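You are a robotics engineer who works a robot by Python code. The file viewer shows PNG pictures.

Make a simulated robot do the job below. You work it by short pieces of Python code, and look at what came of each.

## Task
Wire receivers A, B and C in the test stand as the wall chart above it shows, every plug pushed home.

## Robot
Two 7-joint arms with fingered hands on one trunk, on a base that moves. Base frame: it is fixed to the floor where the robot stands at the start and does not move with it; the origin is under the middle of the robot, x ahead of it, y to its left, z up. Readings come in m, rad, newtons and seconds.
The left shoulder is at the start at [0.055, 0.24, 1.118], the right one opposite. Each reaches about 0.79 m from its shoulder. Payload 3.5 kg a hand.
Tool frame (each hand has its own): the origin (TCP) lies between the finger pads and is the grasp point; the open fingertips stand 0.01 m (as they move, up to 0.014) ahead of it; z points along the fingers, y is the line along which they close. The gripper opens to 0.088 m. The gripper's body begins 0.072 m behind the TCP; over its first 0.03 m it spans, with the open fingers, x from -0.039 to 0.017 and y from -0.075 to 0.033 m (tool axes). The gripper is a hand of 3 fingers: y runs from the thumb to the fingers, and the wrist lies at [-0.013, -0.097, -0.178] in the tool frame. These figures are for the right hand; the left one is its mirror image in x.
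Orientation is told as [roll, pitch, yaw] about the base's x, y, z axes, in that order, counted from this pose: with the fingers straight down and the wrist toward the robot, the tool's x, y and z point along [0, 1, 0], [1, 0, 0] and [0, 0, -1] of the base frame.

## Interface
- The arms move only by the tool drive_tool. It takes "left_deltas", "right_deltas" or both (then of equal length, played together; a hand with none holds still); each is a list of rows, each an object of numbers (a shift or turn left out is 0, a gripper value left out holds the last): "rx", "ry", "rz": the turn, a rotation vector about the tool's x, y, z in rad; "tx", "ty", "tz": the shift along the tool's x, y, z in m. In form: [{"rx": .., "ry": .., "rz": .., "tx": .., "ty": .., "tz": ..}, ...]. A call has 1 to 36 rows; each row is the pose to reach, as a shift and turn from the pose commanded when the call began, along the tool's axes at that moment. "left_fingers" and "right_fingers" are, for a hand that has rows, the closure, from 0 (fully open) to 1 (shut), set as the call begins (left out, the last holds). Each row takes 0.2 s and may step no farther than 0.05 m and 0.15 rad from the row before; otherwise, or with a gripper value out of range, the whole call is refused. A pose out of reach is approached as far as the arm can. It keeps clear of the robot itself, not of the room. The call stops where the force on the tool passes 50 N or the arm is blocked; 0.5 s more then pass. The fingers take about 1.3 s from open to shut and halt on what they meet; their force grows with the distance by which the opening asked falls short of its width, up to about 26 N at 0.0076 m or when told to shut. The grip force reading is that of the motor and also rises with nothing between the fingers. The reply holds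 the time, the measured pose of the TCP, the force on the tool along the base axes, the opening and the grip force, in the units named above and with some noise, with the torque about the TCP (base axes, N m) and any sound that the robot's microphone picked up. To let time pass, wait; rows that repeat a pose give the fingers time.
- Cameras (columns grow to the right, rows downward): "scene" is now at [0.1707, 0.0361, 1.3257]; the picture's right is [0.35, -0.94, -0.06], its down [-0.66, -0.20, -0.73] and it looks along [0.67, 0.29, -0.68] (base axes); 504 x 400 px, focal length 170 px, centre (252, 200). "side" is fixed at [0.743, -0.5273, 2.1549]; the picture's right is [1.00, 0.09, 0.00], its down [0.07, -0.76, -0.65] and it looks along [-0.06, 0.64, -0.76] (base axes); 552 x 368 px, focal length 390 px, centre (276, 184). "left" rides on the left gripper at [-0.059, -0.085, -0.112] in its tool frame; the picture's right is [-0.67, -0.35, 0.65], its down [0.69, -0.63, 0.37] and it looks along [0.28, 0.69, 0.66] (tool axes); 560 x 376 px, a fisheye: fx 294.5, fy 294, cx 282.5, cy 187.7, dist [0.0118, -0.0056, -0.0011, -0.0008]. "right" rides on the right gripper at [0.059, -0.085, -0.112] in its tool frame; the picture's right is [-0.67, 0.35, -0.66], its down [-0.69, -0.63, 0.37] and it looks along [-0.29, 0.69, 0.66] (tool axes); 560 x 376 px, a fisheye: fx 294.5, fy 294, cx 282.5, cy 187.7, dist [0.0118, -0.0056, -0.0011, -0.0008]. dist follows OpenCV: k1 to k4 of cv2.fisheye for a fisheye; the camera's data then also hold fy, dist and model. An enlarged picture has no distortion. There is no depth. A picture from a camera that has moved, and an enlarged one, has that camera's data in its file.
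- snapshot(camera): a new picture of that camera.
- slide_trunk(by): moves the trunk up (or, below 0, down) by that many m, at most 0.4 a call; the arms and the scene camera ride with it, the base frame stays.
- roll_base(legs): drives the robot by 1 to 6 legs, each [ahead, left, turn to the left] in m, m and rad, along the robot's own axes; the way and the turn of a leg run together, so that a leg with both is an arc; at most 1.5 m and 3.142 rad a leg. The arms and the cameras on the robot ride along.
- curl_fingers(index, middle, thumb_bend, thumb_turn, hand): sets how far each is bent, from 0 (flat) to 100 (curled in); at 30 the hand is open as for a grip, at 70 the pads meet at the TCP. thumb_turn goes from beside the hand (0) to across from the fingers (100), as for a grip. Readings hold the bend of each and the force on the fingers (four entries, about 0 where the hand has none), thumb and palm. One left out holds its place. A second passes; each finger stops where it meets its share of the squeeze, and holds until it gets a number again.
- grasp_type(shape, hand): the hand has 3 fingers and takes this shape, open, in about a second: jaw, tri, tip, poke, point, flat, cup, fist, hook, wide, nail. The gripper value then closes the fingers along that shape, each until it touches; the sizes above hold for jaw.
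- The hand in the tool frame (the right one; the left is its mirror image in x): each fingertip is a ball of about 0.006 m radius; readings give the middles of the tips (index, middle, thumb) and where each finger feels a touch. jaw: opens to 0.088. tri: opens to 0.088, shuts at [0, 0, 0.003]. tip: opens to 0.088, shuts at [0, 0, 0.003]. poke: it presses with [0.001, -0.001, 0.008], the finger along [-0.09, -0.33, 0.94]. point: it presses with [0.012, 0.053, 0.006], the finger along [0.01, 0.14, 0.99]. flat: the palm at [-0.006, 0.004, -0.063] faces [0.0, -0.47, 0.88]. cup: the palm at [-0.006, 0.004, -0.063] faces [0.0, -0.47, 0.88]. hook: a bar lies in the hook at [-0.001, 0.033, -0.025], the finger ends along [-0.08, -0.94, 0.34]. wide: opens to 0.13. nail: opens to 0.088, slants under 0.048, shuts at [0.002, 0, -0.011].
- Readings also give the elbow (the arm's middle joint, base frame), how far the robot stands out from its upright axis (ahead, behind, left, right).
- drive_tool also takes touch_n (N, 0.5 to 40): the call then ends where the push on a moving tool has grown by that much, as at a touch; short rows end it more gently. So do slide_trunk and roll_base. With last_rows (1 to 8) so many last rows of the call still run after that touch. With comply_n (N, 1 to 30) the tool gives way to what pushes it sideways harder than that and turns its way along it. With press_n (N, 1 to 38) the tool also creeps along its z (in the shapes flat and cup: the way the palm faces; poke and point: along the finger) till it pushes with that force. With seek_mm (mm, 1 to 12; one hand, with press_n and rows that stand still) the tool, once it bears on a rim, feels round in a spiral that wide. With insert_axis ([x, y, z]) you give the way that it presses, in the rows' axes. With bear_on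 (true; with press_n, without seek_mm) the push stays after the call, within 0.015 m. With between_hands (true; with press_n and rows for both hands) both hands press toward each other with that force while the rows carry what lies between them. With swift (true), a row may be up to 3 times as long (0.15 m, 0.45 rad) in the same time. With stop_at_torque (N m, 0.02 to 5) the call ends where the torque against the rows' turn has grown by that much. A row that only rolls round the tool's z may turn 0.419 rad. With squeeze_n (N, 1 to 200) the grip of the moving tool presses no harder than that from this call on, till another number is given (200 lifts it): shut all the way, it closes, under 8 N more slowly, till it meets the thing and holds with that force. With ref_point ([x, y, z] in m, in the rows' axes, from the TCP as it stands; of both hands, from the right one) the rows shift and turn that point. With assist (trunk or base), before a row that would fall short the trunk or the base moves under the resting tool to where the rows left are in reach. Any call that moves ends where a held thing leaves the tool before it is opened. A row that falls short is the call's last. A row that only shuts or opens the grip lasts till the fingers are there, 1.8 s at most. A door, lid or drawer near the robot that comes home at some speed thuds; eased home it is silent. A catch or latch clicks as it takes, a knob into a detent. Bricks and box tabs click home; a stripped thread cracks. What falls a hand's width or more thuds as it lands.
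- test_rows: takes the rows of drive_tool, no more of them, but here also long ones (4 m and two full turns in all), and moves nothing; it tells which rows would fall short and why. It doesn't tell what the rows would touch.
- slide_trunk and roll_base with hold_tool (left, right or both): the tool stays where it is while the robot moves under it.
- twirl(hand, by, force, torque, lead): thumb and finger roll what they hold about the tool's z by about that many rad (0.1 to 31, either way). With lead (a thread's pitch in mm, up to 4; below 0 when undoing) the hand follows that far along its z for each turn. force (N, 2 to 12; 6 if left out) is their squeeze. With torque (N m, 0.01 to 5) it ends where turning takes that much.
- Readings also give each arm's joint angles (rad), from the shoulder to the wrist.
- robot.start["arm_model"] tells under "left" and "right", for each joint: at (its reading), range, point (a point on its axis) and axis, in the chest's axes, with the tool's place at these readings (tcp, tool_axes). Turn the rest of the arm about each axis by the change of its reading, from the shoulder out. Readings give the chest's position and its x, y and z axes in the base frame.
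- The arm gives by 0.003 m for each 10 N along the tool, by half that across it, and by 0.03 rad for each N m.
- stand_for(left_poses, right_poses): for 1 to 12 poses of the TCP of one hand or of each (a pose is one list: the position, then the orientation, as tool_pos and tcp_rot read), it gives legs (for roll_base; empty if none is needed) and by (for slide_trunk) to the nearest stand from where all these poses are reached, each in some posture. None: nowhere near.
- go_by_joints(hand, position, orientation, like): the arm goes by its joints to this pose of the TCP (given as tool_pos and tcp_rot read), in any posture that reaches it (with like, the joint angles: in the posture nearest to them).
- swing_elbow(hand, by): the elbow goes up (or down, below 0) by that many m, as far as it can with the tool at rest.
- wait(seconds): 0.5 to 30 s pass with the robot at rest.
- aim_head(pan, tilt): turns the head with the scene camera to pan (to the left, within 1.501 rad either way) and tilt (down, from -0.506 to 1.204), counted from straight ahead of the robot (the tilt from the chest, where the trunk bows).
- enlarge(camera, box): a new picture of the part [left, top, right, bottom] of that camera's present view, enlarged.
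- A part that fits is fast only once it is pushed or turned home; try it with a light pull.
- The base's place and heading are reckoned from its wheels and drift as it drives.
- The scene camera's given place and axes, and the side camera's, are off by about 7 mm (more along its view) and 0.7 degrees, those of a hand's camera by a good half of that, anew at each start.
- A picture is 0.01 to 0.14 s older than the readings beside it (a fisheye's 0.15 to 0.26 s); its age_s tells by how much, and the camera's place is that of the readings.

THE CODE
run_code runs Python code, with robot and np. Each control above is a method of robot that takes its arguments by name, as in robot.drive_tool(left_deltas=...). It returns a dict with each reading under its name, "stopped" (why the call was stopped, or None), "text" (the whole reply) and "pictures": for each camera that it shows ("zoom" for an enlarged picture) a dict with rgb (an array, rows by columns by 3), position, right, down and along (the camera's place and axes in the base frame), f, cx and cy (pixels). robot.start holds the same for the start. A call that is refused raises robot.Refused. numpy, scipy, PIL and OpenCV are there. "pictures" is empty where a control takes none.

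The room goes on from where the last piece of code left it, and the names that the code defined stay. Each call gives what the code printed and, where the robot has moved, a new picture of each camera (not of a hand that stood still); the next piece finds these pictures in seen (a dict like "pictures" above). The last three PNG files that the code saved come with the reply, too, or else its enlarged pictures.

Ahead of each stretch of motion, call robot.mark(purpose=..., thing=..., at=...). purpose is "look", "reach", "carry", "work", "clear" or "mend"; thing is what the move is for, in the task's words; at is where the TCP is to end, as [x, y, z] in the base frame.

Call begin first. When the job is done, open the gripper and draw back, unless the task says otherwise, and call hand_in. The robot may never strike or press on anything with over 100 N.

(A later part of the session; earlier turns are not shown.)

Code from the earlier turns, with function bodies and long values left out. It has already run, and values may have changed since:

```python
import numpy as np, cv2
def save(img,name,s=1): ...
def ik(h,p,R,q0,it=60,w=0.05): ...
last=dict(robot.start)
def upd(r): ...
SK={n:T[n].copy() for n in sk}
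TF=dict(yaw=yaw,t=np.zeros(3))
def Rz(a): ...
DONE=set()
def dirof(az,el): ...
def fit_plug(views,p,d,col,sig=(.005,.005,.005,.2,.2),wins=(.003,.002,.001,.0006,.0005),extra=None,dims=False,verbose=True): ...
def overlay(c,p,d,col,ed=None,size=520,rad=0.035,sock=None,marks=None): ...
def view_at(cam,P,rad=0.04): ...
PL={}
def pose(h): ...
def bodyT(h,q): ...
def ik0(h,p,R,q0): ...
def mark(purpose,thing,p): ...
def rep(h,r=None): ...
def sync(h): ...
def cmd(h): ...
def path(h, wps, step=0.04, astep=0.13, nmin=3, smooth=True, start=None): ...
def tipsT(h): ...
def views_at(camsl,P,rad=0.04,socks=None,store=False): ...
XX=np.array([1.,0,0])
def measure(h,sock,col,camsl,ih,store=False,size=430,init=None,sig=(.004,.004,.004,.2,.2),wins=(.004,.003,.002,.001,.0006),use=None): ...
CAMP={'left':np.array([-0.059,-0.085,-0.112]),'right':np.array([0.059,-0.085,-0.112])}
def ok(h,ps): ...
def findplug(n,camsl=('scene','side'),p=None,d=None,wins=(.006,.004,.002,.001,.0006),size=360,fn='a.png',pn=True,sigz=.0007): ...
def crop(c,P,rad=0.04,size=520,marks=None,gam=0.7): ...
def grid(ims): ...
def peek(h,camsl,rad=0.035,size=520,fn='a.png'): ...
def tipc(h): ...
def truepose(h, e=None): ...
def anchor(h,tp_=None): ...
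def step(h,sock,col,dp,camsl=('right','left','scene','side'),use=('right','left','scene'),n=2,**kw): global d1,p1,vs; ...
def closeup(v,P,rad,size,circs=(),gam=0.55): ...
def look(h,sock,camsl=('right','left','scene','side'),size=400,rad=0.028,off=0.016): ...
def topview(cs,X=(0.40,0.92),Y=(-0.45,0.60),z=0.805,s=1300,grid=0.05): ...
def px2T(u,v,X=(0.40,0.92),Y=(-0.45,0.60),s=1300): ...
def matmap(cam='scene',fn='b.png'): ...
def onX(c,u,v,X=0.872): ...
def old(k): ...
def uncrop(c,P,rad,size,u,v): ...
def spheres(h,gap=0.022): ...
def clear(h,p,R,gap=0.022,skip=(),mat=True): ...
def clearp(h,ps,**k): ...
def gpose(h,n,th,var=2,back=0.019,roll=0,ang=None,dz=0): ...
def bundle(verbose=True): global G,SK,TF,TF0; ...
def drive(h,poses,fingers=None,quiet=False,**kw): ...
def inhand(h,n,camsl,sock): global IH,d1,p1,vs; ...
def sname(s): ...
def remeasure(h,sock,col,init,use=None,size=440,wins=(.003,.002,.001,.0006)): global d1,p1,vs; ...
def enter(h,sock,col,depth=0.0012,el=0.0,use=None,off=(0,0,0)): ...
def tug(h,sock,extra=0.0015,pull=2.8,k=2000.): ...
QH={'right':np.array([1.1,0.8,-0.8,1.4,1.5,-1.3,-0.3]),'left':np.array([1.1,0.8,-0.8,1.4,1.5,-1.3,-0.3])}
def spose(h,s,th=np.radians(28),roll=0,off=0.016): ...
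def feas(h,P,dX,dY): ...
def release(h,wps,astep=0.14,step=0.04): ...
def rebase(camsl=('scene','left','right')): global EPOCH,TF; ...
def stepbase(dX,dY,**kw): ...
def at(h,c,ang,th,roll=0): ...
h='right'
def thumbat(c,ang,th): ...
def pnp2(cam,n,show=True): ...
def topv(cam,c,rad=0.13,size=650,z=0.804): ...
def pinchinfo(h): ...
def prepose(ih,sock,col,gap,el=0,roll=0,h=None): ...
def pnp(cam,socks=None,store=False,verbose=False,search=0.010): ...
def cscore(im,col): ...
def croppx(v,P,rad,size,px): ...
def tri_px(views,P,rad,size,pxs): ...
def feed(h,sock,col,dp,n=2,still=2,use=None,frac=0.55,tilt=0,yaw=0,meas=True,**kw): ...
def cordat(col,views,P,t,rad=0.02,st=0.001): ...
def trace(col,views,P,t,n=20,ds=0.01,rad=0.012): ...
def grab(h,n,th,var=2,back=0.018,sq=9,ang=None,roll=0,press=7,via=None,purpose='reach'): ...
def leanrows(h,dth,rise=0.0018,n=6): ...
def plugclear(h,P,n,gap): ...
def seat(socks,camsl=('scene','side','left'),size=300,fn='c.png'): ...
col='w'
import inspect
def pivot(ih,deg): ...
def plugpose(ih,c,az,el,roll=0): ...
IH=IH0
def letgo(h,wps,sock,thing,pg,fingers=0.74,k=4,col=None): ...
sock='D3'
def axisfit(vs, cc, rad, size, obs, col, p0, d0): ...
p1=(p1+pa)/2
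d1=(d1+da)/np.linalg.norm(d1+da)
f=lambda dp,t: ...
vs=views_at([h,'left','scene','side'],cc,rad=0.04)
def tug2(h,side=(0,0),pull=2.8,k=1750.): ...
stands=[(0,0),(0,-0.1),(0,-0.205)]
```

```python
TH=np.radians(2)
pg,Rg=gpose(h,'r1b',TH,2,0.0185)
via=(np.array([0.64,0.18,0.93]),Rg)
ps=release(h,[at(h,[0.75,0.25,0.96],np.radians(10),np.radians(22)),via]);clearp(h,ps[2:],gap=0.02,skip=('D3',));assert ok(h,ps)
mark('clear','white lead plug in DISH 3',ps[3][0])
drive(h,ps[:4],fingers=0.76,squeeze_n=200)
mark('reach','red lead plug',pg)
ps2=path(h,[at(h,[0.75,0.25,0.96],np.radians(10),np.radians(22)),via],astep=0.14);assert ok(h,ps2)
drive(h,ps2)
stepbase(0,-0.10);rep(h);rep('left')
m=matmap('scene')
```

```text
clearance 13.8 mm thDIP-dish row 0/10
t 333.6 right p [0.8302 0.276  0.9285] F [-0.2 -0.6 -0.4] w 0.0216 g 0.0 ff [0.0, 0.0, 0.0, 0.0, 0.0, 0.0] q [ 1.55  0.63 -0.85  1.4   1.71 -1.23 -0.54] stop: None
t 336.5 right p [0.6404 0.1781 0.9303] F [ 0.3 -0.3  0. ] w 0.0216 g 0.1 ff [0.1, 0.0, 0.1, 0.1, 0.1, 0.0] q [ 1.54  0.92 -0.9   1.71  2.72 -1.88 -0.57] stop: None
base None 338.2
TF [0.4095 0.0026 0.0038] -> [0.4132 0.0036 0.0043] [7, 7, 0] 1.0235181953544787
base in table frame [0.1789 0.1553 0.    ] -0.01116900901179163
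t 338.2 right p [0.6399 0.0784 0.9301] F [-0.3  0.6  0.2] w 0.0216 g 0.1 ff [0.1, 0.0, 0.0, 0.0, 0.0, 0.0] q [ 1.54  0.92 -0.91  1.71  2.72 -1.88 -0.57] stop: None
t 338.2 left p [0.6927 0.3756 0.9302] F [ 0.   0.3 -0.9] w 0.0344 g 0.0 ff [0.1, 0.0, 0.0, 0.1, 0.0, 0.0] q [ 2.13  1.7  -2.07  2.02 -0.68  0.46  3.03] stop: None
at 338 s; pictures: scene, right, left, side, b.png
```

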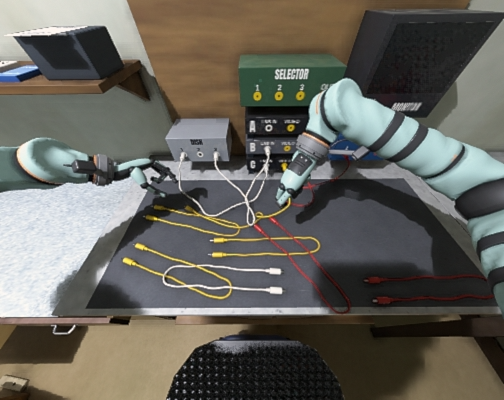

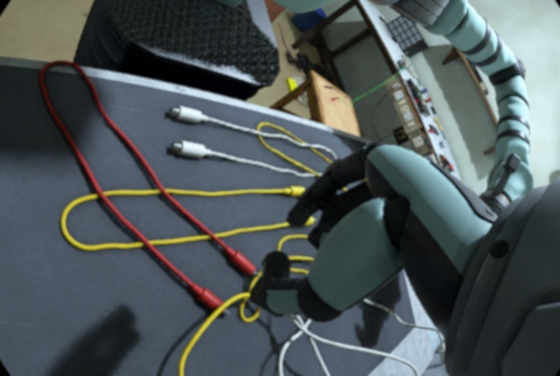

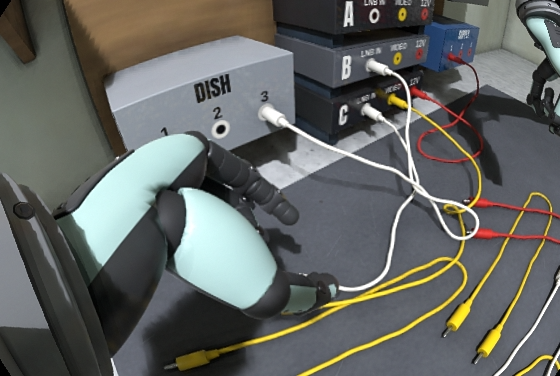

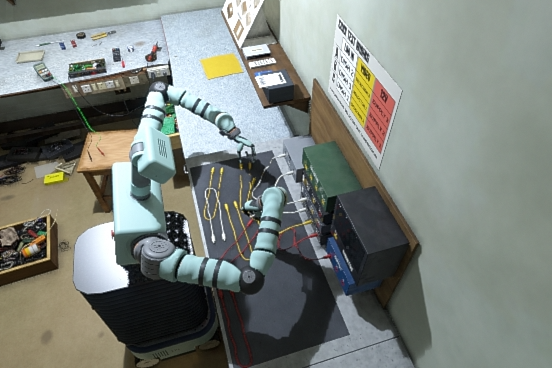

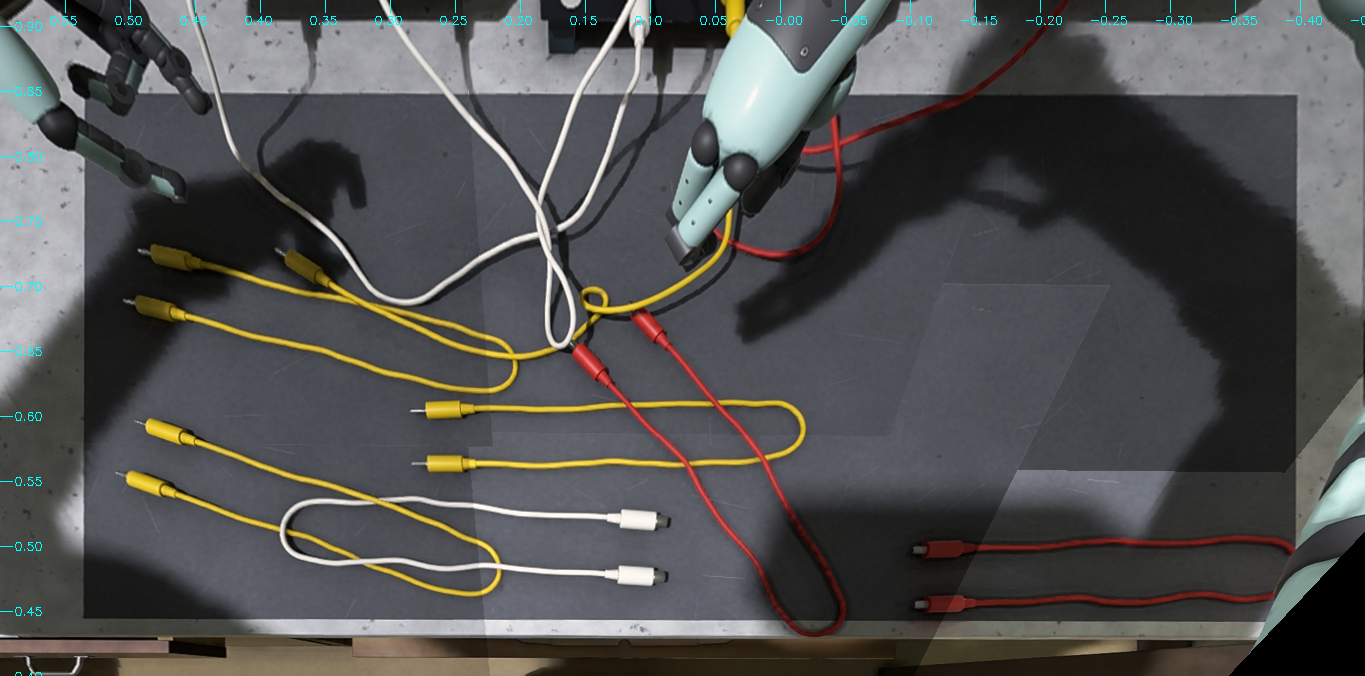

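```python
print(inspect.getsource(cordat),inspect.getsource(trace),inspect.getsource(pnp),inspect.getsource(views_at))
seat(['D3'])
findplug('r1b',('scene','left'),fn=None);ref=PL['r1b']
im=findplug('r1b',(h,),pn=False,fn=None);print('hand-cam minus scene',PL['r1b'][0]-ref[0]);PL['r1b']=ref
save(np.hstack([topv(c,[0.68,0.09],0.06,480,z=0.815) for c in('scene','left','right')]),'a.png')
```

```text
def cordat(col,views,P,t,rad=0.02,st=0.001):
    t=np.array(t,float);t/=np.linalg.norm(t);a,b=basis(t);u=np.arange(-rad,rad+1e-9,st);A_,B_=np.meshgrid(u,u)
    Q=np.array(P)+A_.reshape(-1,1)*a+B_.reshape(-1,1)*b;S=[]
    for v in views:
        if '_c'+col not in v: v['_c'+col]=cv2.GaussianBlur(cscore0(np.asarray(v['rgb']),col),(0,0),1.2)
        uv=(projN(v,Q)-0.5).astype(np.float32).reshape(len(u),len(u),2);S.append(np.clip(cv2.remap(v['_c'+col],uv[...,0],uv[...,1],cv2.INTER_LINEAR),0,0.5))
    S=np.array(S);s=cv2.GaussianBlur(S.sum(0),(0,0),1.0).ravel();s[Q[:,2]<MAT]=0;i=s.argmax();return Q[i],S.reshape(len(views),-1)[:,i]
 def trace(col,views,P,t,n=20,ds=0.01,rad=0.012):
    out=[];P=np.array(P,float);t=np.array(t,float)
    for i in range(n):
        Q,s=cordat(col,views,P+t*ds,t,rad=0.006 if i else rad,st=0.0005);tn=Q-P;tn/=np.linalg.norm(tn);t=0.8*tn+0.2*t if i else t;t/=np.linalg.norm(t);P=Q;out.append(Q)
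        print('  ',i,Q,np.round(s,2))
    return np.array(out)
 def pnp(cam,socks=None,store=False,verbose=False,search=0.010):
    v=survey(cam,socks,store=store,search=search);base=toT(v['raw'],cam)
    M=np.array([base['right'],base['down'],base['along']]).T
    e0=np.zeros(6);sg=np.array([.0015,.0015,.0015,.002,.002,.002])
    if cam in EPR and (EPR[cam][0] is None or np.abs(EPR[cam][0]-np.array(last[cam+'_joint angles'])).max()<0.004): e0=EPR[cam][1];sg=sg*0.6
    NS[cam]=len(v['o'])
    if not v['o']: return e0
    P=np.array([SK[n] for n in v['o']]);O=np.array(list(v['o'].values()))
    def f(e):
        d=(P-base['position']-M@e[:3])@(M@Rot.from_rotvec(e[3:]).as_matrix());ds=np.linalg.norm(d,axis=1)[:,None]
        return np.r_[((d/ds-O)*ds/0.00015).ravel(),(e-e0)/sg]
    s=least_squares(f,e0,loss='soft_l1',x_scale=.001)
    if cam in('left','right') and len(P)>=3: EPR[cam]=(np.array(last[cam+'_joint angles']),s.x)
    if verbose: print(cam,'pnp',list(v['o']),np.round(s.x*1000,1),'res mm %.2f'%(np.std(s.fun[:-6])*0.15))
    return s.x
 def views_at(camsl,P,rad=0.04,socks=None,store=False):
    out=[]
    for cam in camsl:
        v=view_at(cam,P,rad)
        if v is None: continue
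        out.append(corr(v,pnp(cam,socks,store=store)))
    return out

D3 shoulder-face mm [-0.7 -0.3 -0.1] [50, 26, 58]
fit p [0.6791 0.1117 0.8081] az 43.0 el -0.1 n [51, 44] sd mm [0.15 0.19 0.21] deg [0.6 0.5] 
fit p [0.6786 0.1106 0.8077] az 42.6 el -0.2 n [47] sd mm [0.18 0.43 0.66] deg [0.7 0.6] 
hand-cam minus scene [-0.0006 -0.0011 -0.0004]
at 338 s; pictures: c.png, a.png
```

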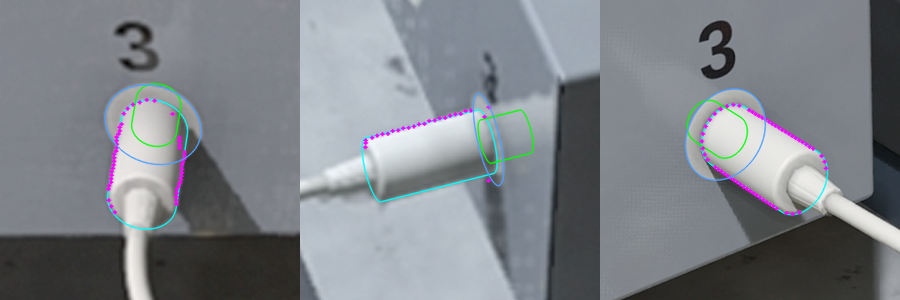

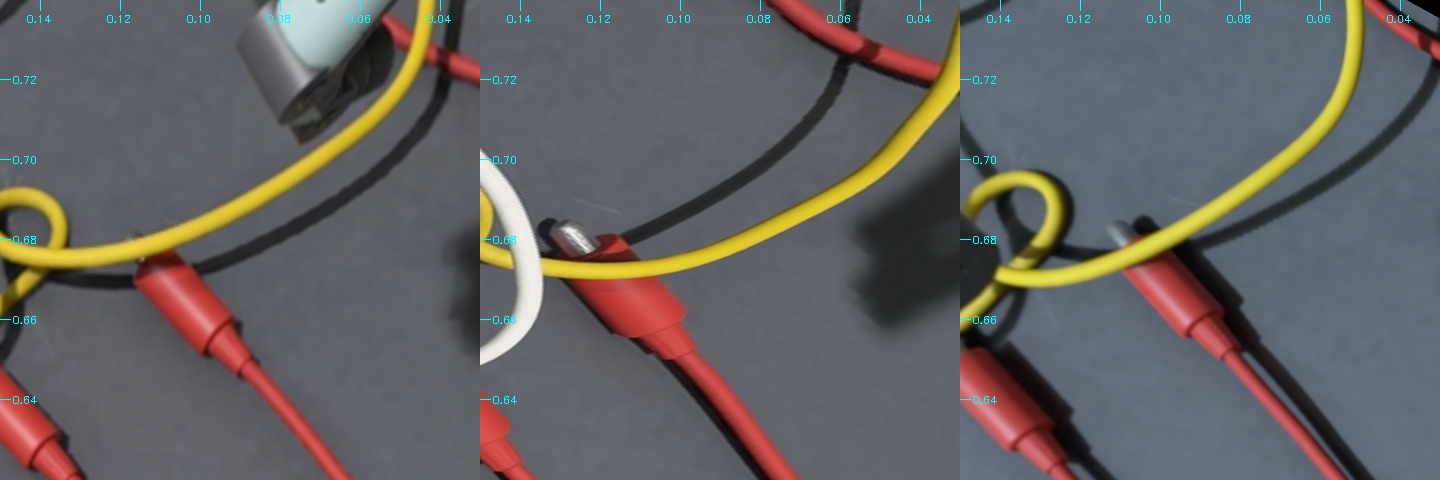

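```python
sock='P2';col='r';n_='r1b'
pg,Rg=gpose(h,n_,TH,2,0.0185);dd=PL[n_][1].copy();dd[2]=0
hov=(pg-dd*0.024+[0,0,0.016],Rg)
ps=path(h,[hov],step=0.04)+[hov]*2;assert ok(h,ps);drive(h,ps)
def handoff(h,n,camsl=('scene','left')):
    # hand's true place from the plug as seen by standing cameras and by its own camera
    findplug(n,camsl,fn=None);ref=PL[n]
    im=findplug(n,(h,),pn=False,fn=None,sigz=1e-5);e=ref[0]-PL[n][0];da=np.arctan2(ref[1][1],ref[1][0])-np.arctan2(PL[n][1][1],PL[n][1][0]);PL[n]=ref
    print('true-reading mm',np.round(e*1000,1),'deg %.1f'%np.degrees(da),'reading-cmd',np.round((pose(h)[0]-cmd(h)[0])*1000,1));return e,im
e,im=handoff(h,n_)
peek(h,[h,'scene','left'],rad=0.05)
```

```text
t 339.8 right p [0.648  0.0858 0.8118] F [ 0.7  0.  -0.2] w 0.0216 g 0.1 ff [0.0, 0.0, 0.1, 0.0, 0.0, 0.0] q [ 1.31  0.8  -0.93  1.65  2.44 -1.78 -0.74] stop: None
fit p [0.6792 0.1109 0.8077] az 43.0 el -0.2 n [9, 44] sd mm [0.18 0.22 0.21] deg [1.  0.5] 
fit p [0.68   0.11   0.8072] az 42.3 el -0.2 n [15] sd mm [0.57 0.47 0.01] deg [1.7 0.6] 
true-reading mm [-0.9  0.9  0.5] deg 0.8 reading-cmd [-1.1  1.3 -0. ]
at 340 s; pictures: scene, right, side, a.png
```

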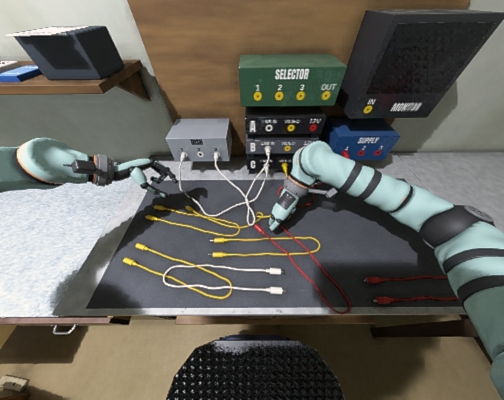

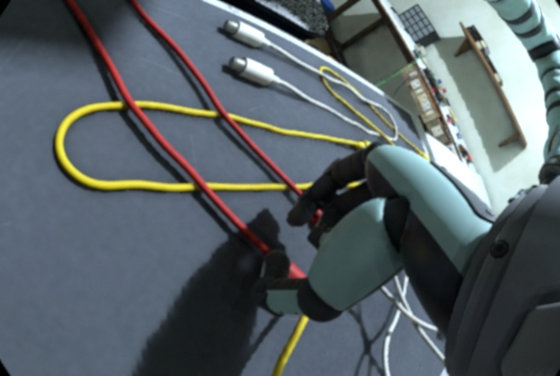

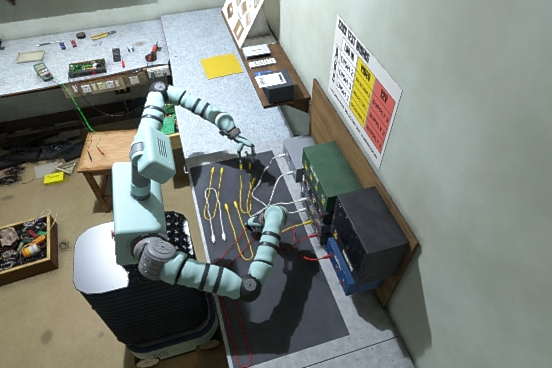

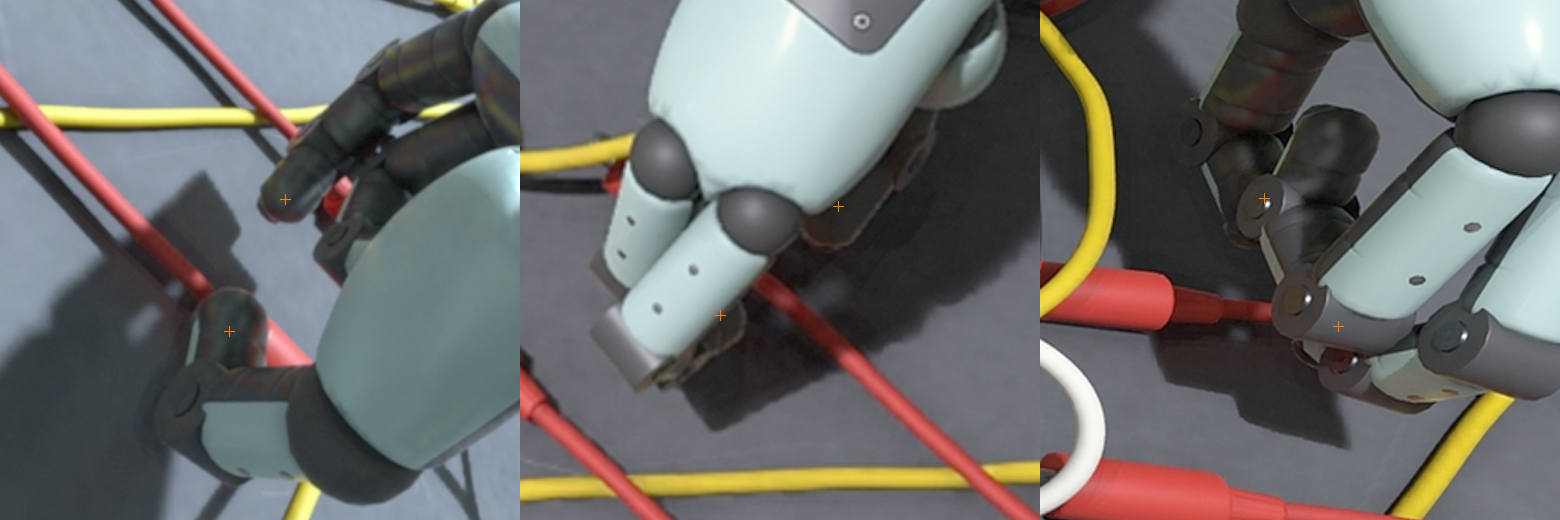

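```python
pm,Rm=pose(h);anchor(h,(pm+e,Rm))
pg,Rg=gpose(h,n_,TH,2,0.0185)
sep=grab(h,n_,TH,back=0.0185,sq=6,press=3,via=[(pg-dd*0.021+[0,0,0.004],Rg),(pg+[0,0,0.003],Rg)])
def inhand2(h,n,camsl):
    # plug in the hand's frame from the hand camera alone (no sockets needed), plus the standing cameras for show
    global p1,d1,vs,IH
    p0,d0=PL[n];v=view_at(h,p0-0.01*d0,0.045);pt,Rt=pose(h)
    p1,d1,ed=fit_plug([v],p0,d0,n[0],sig=(.002,.002,.002,.15,.15),wins=(.003,.002,.001,.0006));IH=(Rt.T@(p1-pt),Rt.T@d1);print('IH',IH)
    o=[overlay(w,p1,d1,n[0],None,size=420,rad=0.04) for w in views_at(camsl,p1-0.01*d1,0.045)]
    save(np.hstack([overlay(v,p1,d1,n[0],ed[0],size=420,rad=0.04,marks=tipsT(h)[[0,2]])]+o),'a.png')
inhand2(h,n_,['scene','left']);pinchinfo(h)
```

```text
t 342.2 right p [0.6677 0.0973 0.7948] F [ 0.6 -0.3  3.5] w 0.0216 g 0.0 ff [3.2, 0.0, 0.1, 0.0, 0.0, 0.0] q [ 1.33  0.72 -0.95  1.52  2.42 -1.8  -0.79] stop: None
t 344.6 right p [0.6679 0.0973 0.7946] F [ 0.5 -0.   4.3] w 0.0082 g 6.1 ff [7.8, 0.1, 0.0, 0.0, 4.5, 0.1] q [ 1.33  0.72 -0.95  1.52  2.42 -1.8  -0.79] stop: None
[[ 0.0026  0.0089 -0.0109]
 [ 0.0024 -0.0116 -0.0121]] [[0.0037, 0.007, -0.0088], None, [0.0019, -0.0075, -0.012]]
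tip separation 20.5
fit p [0.6786 0.1078 0.806 ] az 45.1 el -2.4 n [37] sd mm [0.32 1.02 0.8 ] deg [2.5 3. ] 
IH (array([-0.0153,  0.0004, -0.0109]), array([-0.9965,  0.0404,  0.0735]))
pinch 17.9 mm behind shoulder; axis-pinch [-0.   1.  -0.7] theta 4.2 yaw 2.3
at 345 s; pictures: scene, right, side, a.png
```

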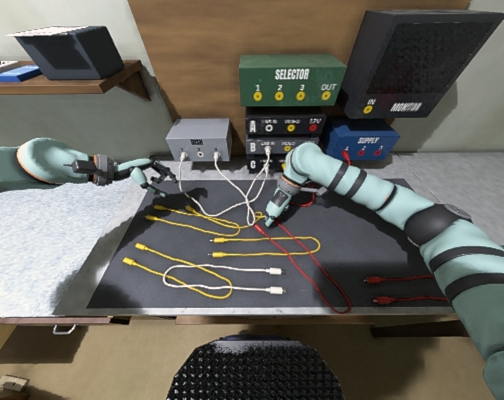

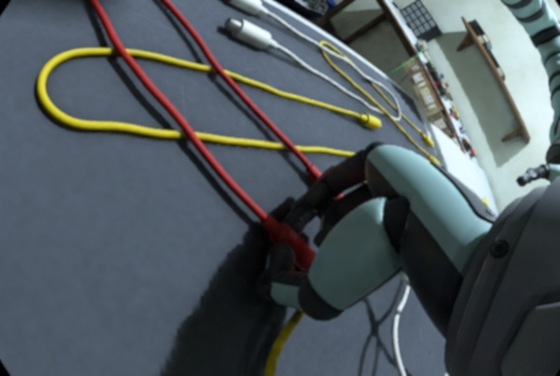

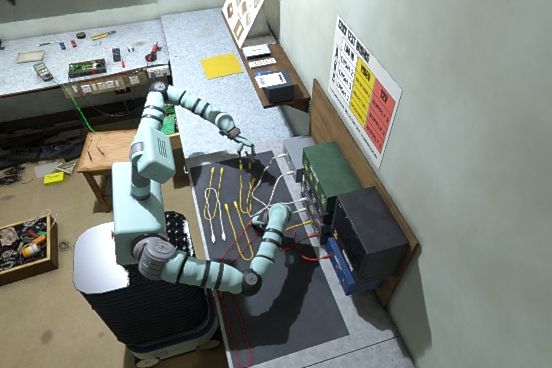

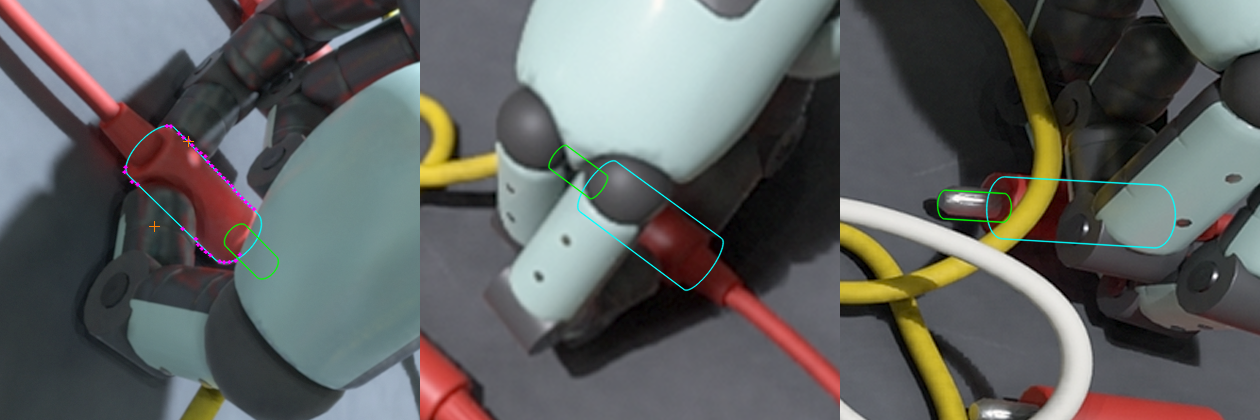

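```python
mark('carry','red lead plug to SUPPLY 2',spose(h,sock)[0])
ps=leanrows(h,44,n=7);ps=[(p-dd*0.018*(i+1)/7,R) for i,(p,R) in enumerate(ps)];ps+=[ps[-1]];assert ok(h,ps)
r=drive(h,ps);print(last[h+'_fingertips'],last[h+'_touch'])
pt,Rt=pose(h);c=tipsT(h)[[0,2]].mean(0);d0=dirof(np.radians(45),np.radians(15));PL[n_]=(c+d0*0.018,d0)
inhand2(h,n_,['scene','left']);pinchinfo(h)
```

```text
t 347.5 right p [0.6586 0.0869 0.803 ] F [0.5 0.6 0.2] w 0.0076 g 6.3 ff [3.9, 0.0, 0.0, 0.1, 4.0, 0.1] q [ 0.78  0.85 -0.52  1.96  2.02 -1.27 -1.43] stop: stopped in row 8 (right hand): the arm was blocked; the commanded pose is now the measured one
  >> the right forearm leant on something, up to 68 N | hardest press of base, trunk or arm so far: 45 N | stops so far: 1
[[0.0026, 0.0089, -0.0109], [-0.0071, -0.0021, -0.0487], [0.0008, -0.0121, -0.0124]] [[0.0021, 0.0037, -0.0099], None, [0.0013, -0.0074, -0.0109]]
fit p [0.6658 0.0916 0.8122] az 42.3 el 10.7 n [29] sd mm [0.43 1.38 0.21] deg [2.  1.3] 
IH (array([-0.0125, -0.0013, -0.0005]), array([-0.8251, -0.0148,  0.5648]))
pinch 18.0 mm behind shoulder; axis-pinch [0.6 0.5 1. ] theta 34.4 yaw -0.8
at 348 s; hardest press of base, trunk or arm so far: 45 N; pictures: scene, right, side, a.png
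```

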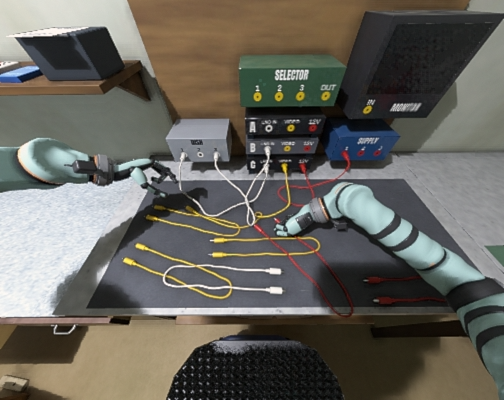

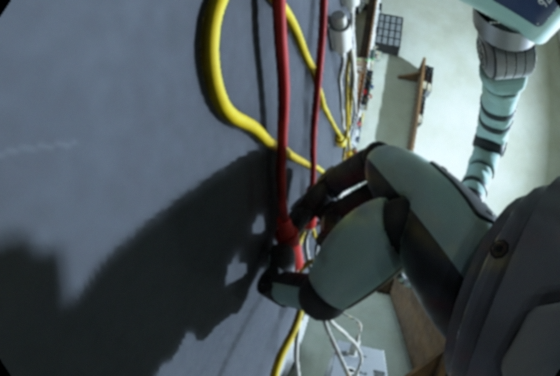

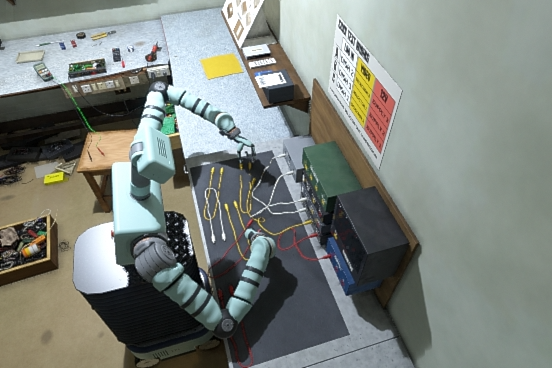

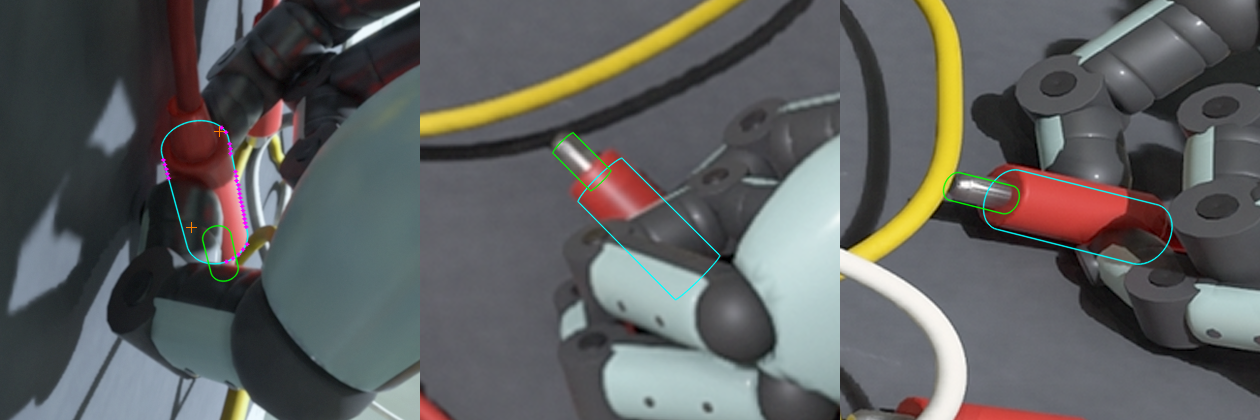

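```python
print(r['text']);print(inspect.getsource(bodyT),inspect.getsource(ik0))
q=np.array(last[h+'_joint angles']);print(np.round(bodyT(h,q),3))
el=bodyT(h,q)[3]
save(np.hstack([crop(v,el,0.2,600) for v in views_at(['side','scene'],el,0.22)]),'a.png')
```

```text
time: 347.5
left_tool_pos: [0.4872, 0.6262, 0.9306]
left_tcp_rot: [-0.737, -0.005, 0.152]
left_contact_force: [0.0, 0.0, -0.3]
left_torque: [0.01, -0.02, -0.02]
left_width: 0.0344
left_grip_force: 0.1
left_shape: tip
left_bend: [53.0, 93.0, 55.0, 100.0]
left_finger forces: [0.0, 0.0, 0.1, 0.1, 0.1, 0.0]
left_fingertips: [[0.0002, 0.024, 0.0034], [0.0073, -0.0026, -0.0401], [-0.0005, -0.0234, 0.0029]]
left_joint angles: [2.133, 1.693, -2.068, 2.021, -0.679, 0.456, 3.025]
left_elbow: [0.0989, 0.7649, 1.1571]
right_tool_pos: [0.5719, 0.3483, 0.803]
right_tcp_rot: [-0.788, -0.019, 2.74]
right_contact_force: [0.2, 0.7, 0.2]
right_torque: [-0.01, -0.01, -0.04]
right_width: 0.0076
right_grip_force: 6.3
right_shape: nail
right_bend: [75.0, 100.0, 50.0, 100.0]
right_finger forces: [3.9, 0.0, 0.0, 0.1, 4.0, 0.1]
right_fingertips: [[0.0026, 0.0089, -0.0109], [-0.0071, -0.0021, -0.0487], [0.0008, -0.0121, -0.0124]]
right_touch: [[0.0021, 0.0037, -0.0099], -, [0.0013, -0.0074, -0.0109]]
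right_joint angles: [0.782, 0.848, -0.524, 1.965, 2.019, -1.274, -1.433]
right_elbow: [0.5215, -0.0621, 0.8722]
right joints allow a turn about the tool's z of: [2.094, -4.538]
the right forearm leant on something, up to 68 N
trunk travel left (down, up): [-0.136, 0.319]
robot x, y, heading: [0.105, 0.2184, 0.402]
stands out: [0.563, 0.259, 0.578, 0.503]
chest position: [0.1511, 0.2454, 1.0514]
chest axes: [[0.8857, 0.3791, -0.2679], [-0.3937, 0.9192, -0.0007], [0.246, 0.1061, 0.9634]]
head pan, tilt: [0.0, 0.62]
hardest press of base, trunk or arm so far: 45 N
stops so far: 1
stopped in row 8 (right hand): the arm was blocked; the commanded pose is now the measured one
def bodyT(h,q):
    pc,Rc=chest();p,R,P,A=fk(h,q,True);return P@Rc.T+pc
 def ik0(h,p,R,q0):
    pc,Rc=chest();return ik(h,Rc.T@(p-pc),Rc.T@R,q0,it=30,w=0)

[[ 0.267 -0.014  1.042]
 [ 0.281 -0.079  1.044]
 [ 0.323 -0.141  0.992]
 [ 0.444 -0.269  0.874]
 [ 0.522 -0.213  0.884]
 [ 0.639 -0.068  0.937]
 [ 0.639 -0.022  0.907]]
at 348 s; hardest press of base, trunk or arm so far: 45 N; pictures: a.png
```

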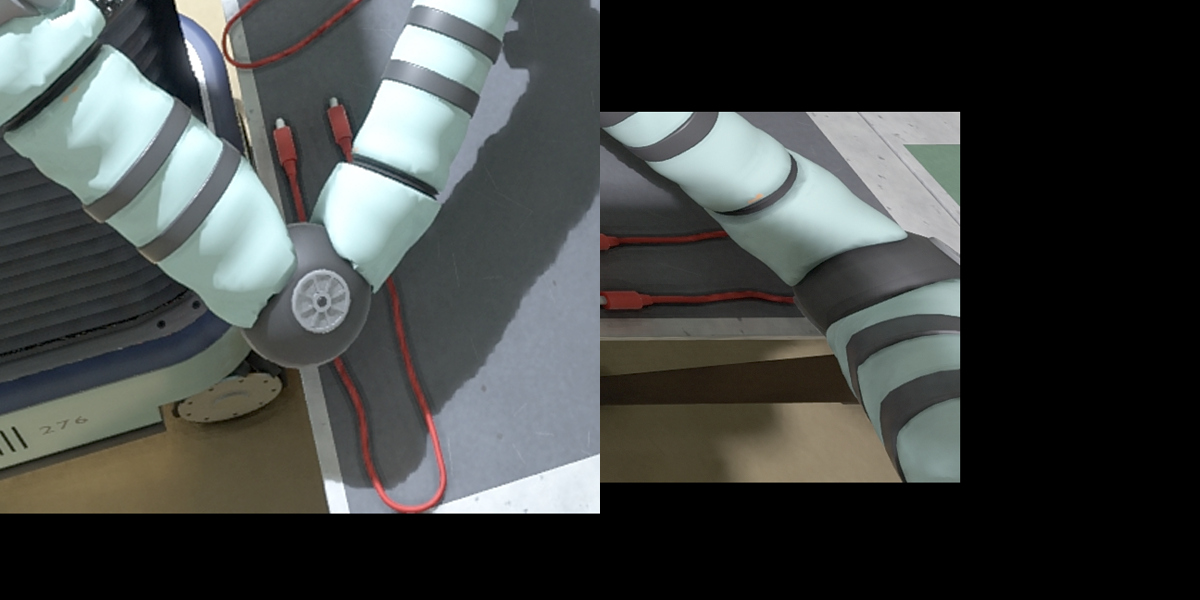

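```python
mark('mend','red lead plug',cmd(h)[0])
r=upd(robot.swing_elbow(hand=h,by=0.14));rep(h);print(last['right_elbow'],r['stopped']);sync(h)
ok0=ok
def elbows(h,ps):
    q=np.array(last[h+'_joint angles']);zs=[];es=[]
    for pq in ps:
        q,e,m=ik0(h,*pq,q);B=bodyT(h,q);zs.append(B[3]);es.append(e)
    return np.array(zs),max(es),q
def ok(h,ps,zmin=0.925):
    zs,e,q=elbows(h,ps);i=zs[:,2].argmin();print('elbow lowest',np.round(zs[i],3),'row',i,'end',np.round(zs[-1],2),'ikerr %.3f'%e)
    if zs[i,2]<zmin and zs[i,0]>0.36: print('ELBOW TOO LOW');return False
    return ok0(h,ps)
print(last[h+'_fingertips'],last[h+'_touch'])
pt,Rt=pose(h);PL[n_]=(pt+Rt@IH[0],Rt@IH[1]);inhand2(h,n_,['scene','left']);pinchinfo(h)
```

```text
t 349.5 right p [0.6589 0.0863 0.8025] F [-0.9 -0.4  0.3] w 0.0076 g 5.8 ff [3.7, 0.0, 0.0, 0.0, 3.5, 0.1] q [ 1.31  1.2  -1.29  1.99  2.35 -0.63 -1.9 ] stop: None
[0.5694, -0.0728, 1.0134] None
[[0.0026, 0.0089, -0.0109], [-0.0071, -0.0021, -0.0487], [0.0008, -0.0121, -0.0124]] [[0.0017, 0.0036, -0.0102], None, [0.0008, -0.0073, -0.0107]]
fit p [0.6661 0.0918 0.812 ] az 42.9 el 5.9 n [33] sd mm [0.44 1.37 0.19] deg [1.7 0.9] 
IH (array([-0.0131, -0.0008, -0.0002]), array([-0.7715, -0.0035,  0.6362]))
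pinch 18.7 mm behind shoulder; axis-pinch [-0.4  0.8 -0.5] theta 39.5 yaw -0.2
at 349 s; hardest press of base, trunk or arm so far: 45 N; pictures: scene, side, a.png
```

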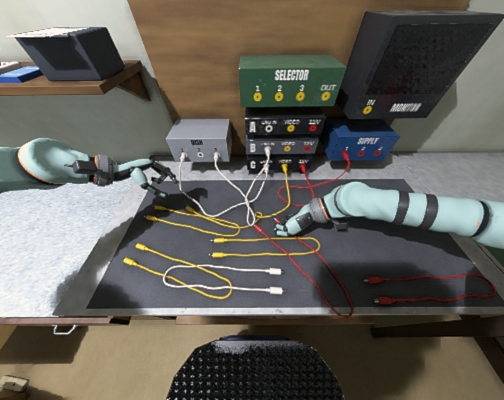

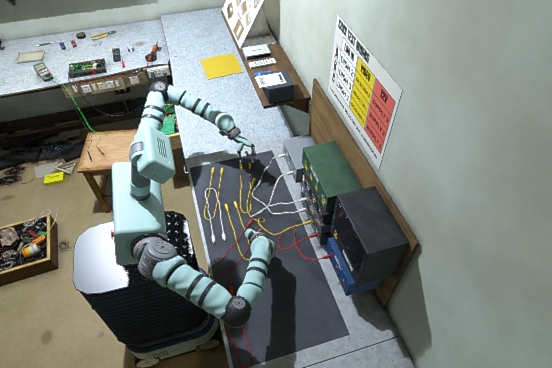

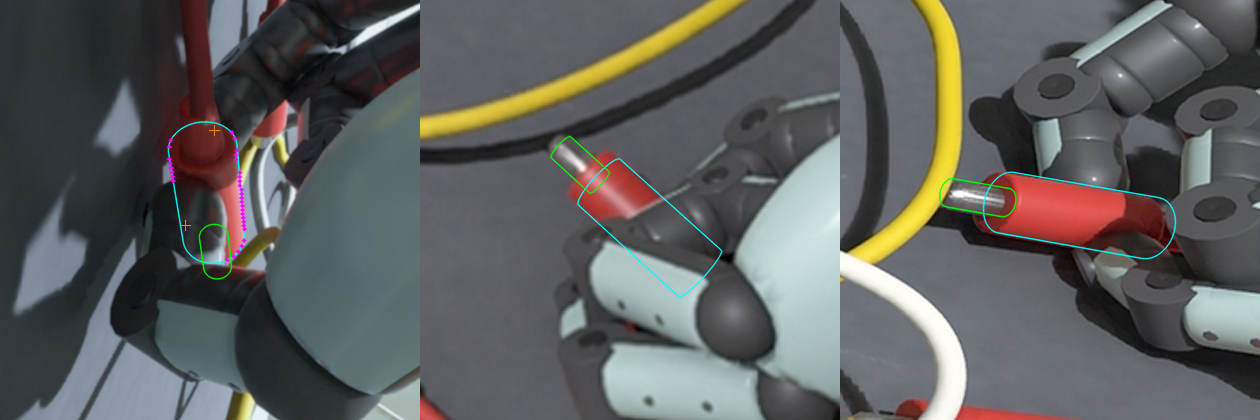

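```python
for roll in (0,8,14):
    P=prepose(pivot(IH,6),sock,col,-0.010,roll=roll);print(roll,clear(h,*P,gap=0.008),clear(h,*P,gap=0.02))
mark('carry','red lead plug to SUPPLY 2',prepose(IH,sock,col,0.01)[0])
p,R=cmd(h)
r=drive(h,[(p+np.array([-0.001,-0.001,0.01])*s,R) for s in(0.2,0.6,1,1)],fingers=1.0,squeeze_n=10)
print(last[h+'_fingertips'],last[h+'_touch'])
pt,Rt=pose(h);PL[n_]=(pt+Rt@IH[0],Rt@IH[1]);inhand2(h,n_,['scene','left']);pinchinfo(h)
```

```text
0 (np.float64(0.005649412052066987), 'idxPIP', 'P1') (np.float64(0.0020438141305461396), 'idxPIP', 'P1')
8 (np.float64(0.00922284425675602), 'midPIP', 'sup') (np.float64(0.008036571363445336), 'idxPIP', 'P1')
14 (np.float64(0.00922284425675602), 'midPIP', 'sup') (np.float64(0.00922284425675602), 'midPIP', 'sup')
t 350.3 right p [0.6585 0.0855 0.8116] F [ 0.2  0.5 -0.9] w 0.0058 g 10.1 ff [8.4, 0.0, 0.0, 0.0, 8.2, 0.0] q [ 1.32  1.21 -1.28  2.    2.36 -0.64 -1.87] stop: None
  >> hardest press of base, trunk or arm so far: 45 N | stops so far: 1
[[0.0029, 0.0078, -0.0105], [-0.0071, -0.0021, -0.0487], [0.001, -0.0108, -0.0128]] [[0.0022, 0.0041, -0.0094], None, [0.0008, -0.0071, -0.0108]]
fit p [0.6643 0.0918 0.8223] az 43.3 el 10.6 n [33] sd mm [0.43 1.4  0.19] deg [1.8 1.1] 
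IH (array([-0.0136,  0.0008, -0.0014]), array([-0.8211,  0.0047,  0.5708]))
pinch 18.6 mm behind shoulder; axis-pinch [-0.3  2.2 -0.4] theta 34.8 yaw 0.3
at 350 s; hardest press of base, trunk or arm so far: 45 N; pictures: scene, right, side, a.png
```

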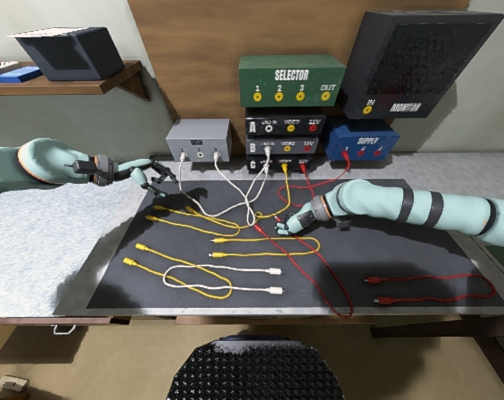

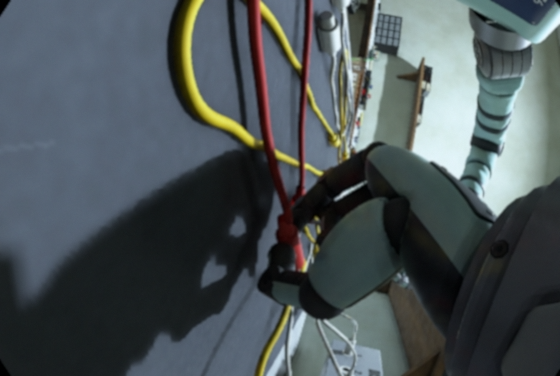

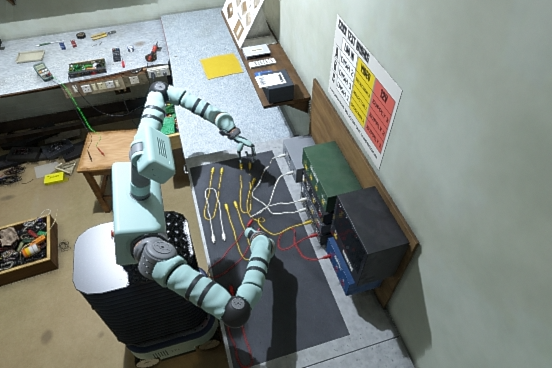

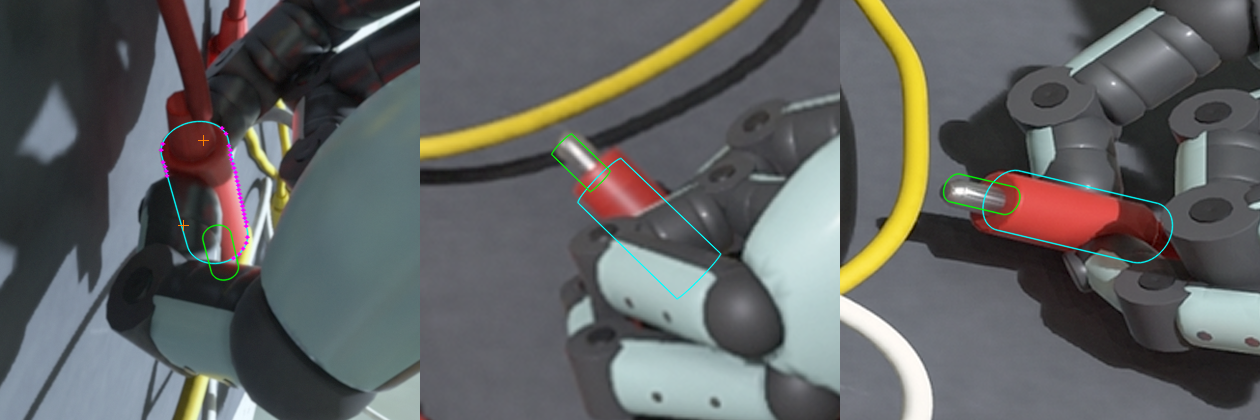

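```python
def centreIH():
    # the hand camera alone is weak in depth: put the axis midway between the two tips, moving along the line of sight
    global IH
    t=np.array(last[h+'_fingertips']);c=t[[0,2]].mean(0);s=(IH[0]-c)@IH[1];o=IH[0]-s*IH[1]-c;v=c-CAMP[h];v/=np.linalg.norm(v);vp=v-(v@IH[1])*IH[1]
    IH=(IH[0]-v*o[1]/vp[1],IH[1]);pinchinfo(h)
centreIH()
IHe=pivot(IH,2)
pre=prepose(IHe,sock,col,0.009,el=2,roll=10)
w1=plugpose(IH,[0.655,0.05,0.865],36,9)
w2=plugpose(IHe,[0.71,-0.13,0.90],10,8,5)
w3=plugpose(IHe,[0.80,-0.20,0.903],0,4,10)
ps=path(h,[w1,w2,w3,pre],step=0.04);ps+=[ps[-1]]*2;print(len(ps));clearp(h,ps[2:],gap=0.01);assert ok(h,ps)
r=drive(h,ps)
print(last[h+'_fingertips'],last[h+'_touch'],last[h+'_elbow'])
p1,d1,vs=measure(h,sock,col,[h,'left','scene','side'],IHe,use=[h,'scene','side'])
```

```text
pinch 15.9 mm behind shoulder; axis-pinch [-1.  -0.  -1.5] theta 34.8 yaw 0.3
14
clearance 9.4 mm idxPIP-P1 row 9/12
elbow lowest [ 0.481 -0.31   1.033] row 0 end [ 0.47 -0.32  1.05] ikerr 0.001
t 354.0 right p [ 0.8474 -0.1973  0.8894] F [-0.2  0.1  0. ] w 0.0058 g 9.4 ff [8.0, 0.0, 0.0, 0.0, 8.0, 0.0] q [ 1.19  1.26 -0.78  1.13  2.65 -1.24 -1.53] stop: None
  >> hardest press of base, trunk or arm so far: 45 N | stops so far: 1
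[[0.0029, 0.0078, -0.0105], [-0.0071, -0.0021, -0.0487], [0.001, -0.0108, -0.0128]] [[0.0023, 0.0048, -0.0104], None, [0.0018, -0.0072, -0.0117]] [0.5564, -0.1001, 1.0188]
fit p [ 0.8584 -0.1979  0.9003] az 2.2 el 1.8 n [34, 15, 31] sd mm [0.13 0.2  0.15] deg [0.7 0.5] 
tip-socket mm [-3.6  3.9 -0.7] shoulder [-13.6   3.5  -1. ] in hand [-0.0152  0.0013 -0.0026] [-0.8352  0.039   0.5486]
at 354 s; hardest press of base, trunk or arm so far: 45 N; pictures: scene, right, side, a.png
```

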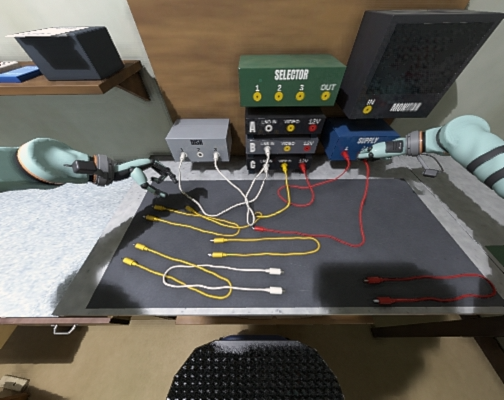

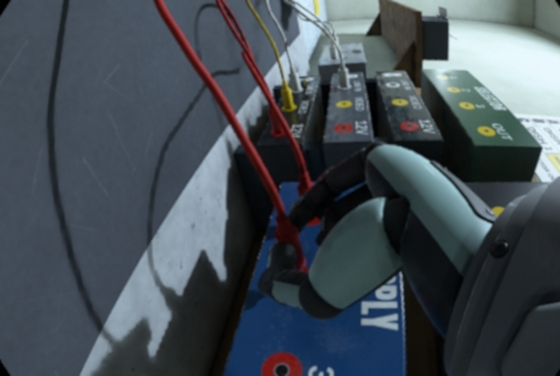

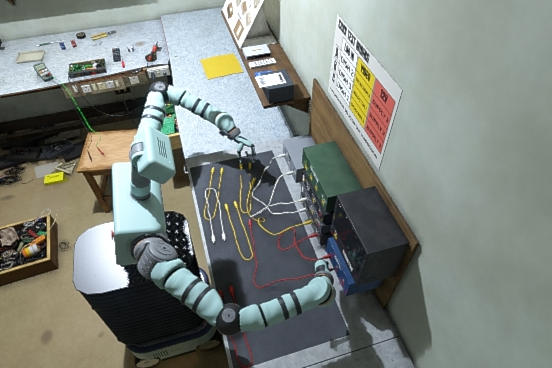

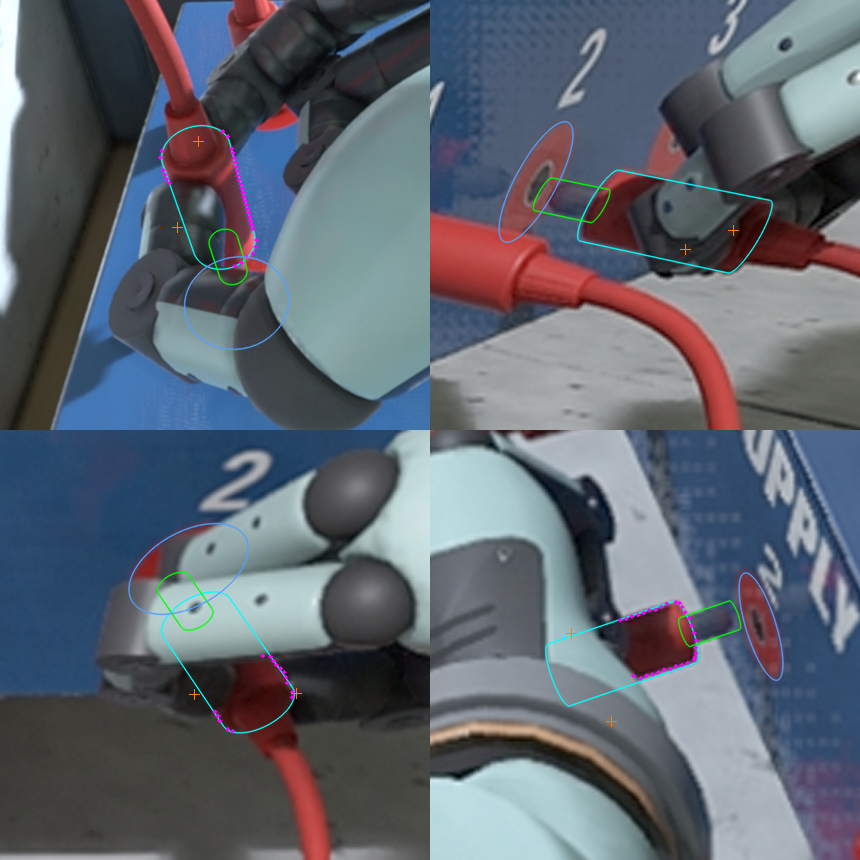

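```python
p1,d1,vs=measure(h,sock,col,[h,'left','scene','side'],None,init=(p1,d1),wins=(.001,.0006))
enter(h,sock,col,depth=0.0012,el=0.5,use=(h,'left','scene','side'))
```

```text
fit p [ 0.8583 -0.1981  0.9005] az 1.6 el 2.5 n [34, 32, 15, 31] sd mm [0.09 0.16 0.1 ] deg [0.6 0.4] 
tip-socket mm [-3.7  3.7 -0.3] shoulder [-13.7   3.4  -0.8] in hand [-0.0153  0.0012 -0.0029] [-0.843   0.0306  0.5371]
clearance 12.4 mm midPIP-sup row 0/1
t 355.6 right p [ 0.8515 -0.2004  0.8909] F [-0.8  0.2 -0.5] w 0.0058 g 10.2 ff [8.4, 0.0, 0.0, 0.0, 8.1, 0.0] q [ 1.17  1.21 -0.66  1.09  2.55 -1.31 -1.41] stop: None
  >> hardest press of base, trunk or arm so far: 45 N | stops so far: 1
[[0.0029, 0.0078, -0.0105], [-0.0071, -0.0021, -0.0487], [0.001, -0.0108, -0.0128]] [[0.002, 0.0048, -0.0108], None, [0.0019, -0.0073, -0.0117]]
fit p [ 0.8626 -0.2008  0.9013] az 0.0 el -0.0 n [31, 33, 17, 28] sd mm [0.09 0.2  0.09] deg [0.7 0.3] 
tip-socket mm [0.6 0.7 0. ] shoulder [-9.4  0.7  0.1] in hand [-0.0149  0.0018 -0.0027] [-0.8388  0.0318  0.5435]
at 356 s; hardest press of base, trunk or arm so far: 45 N; pictures: scene, right, side, a.png
```

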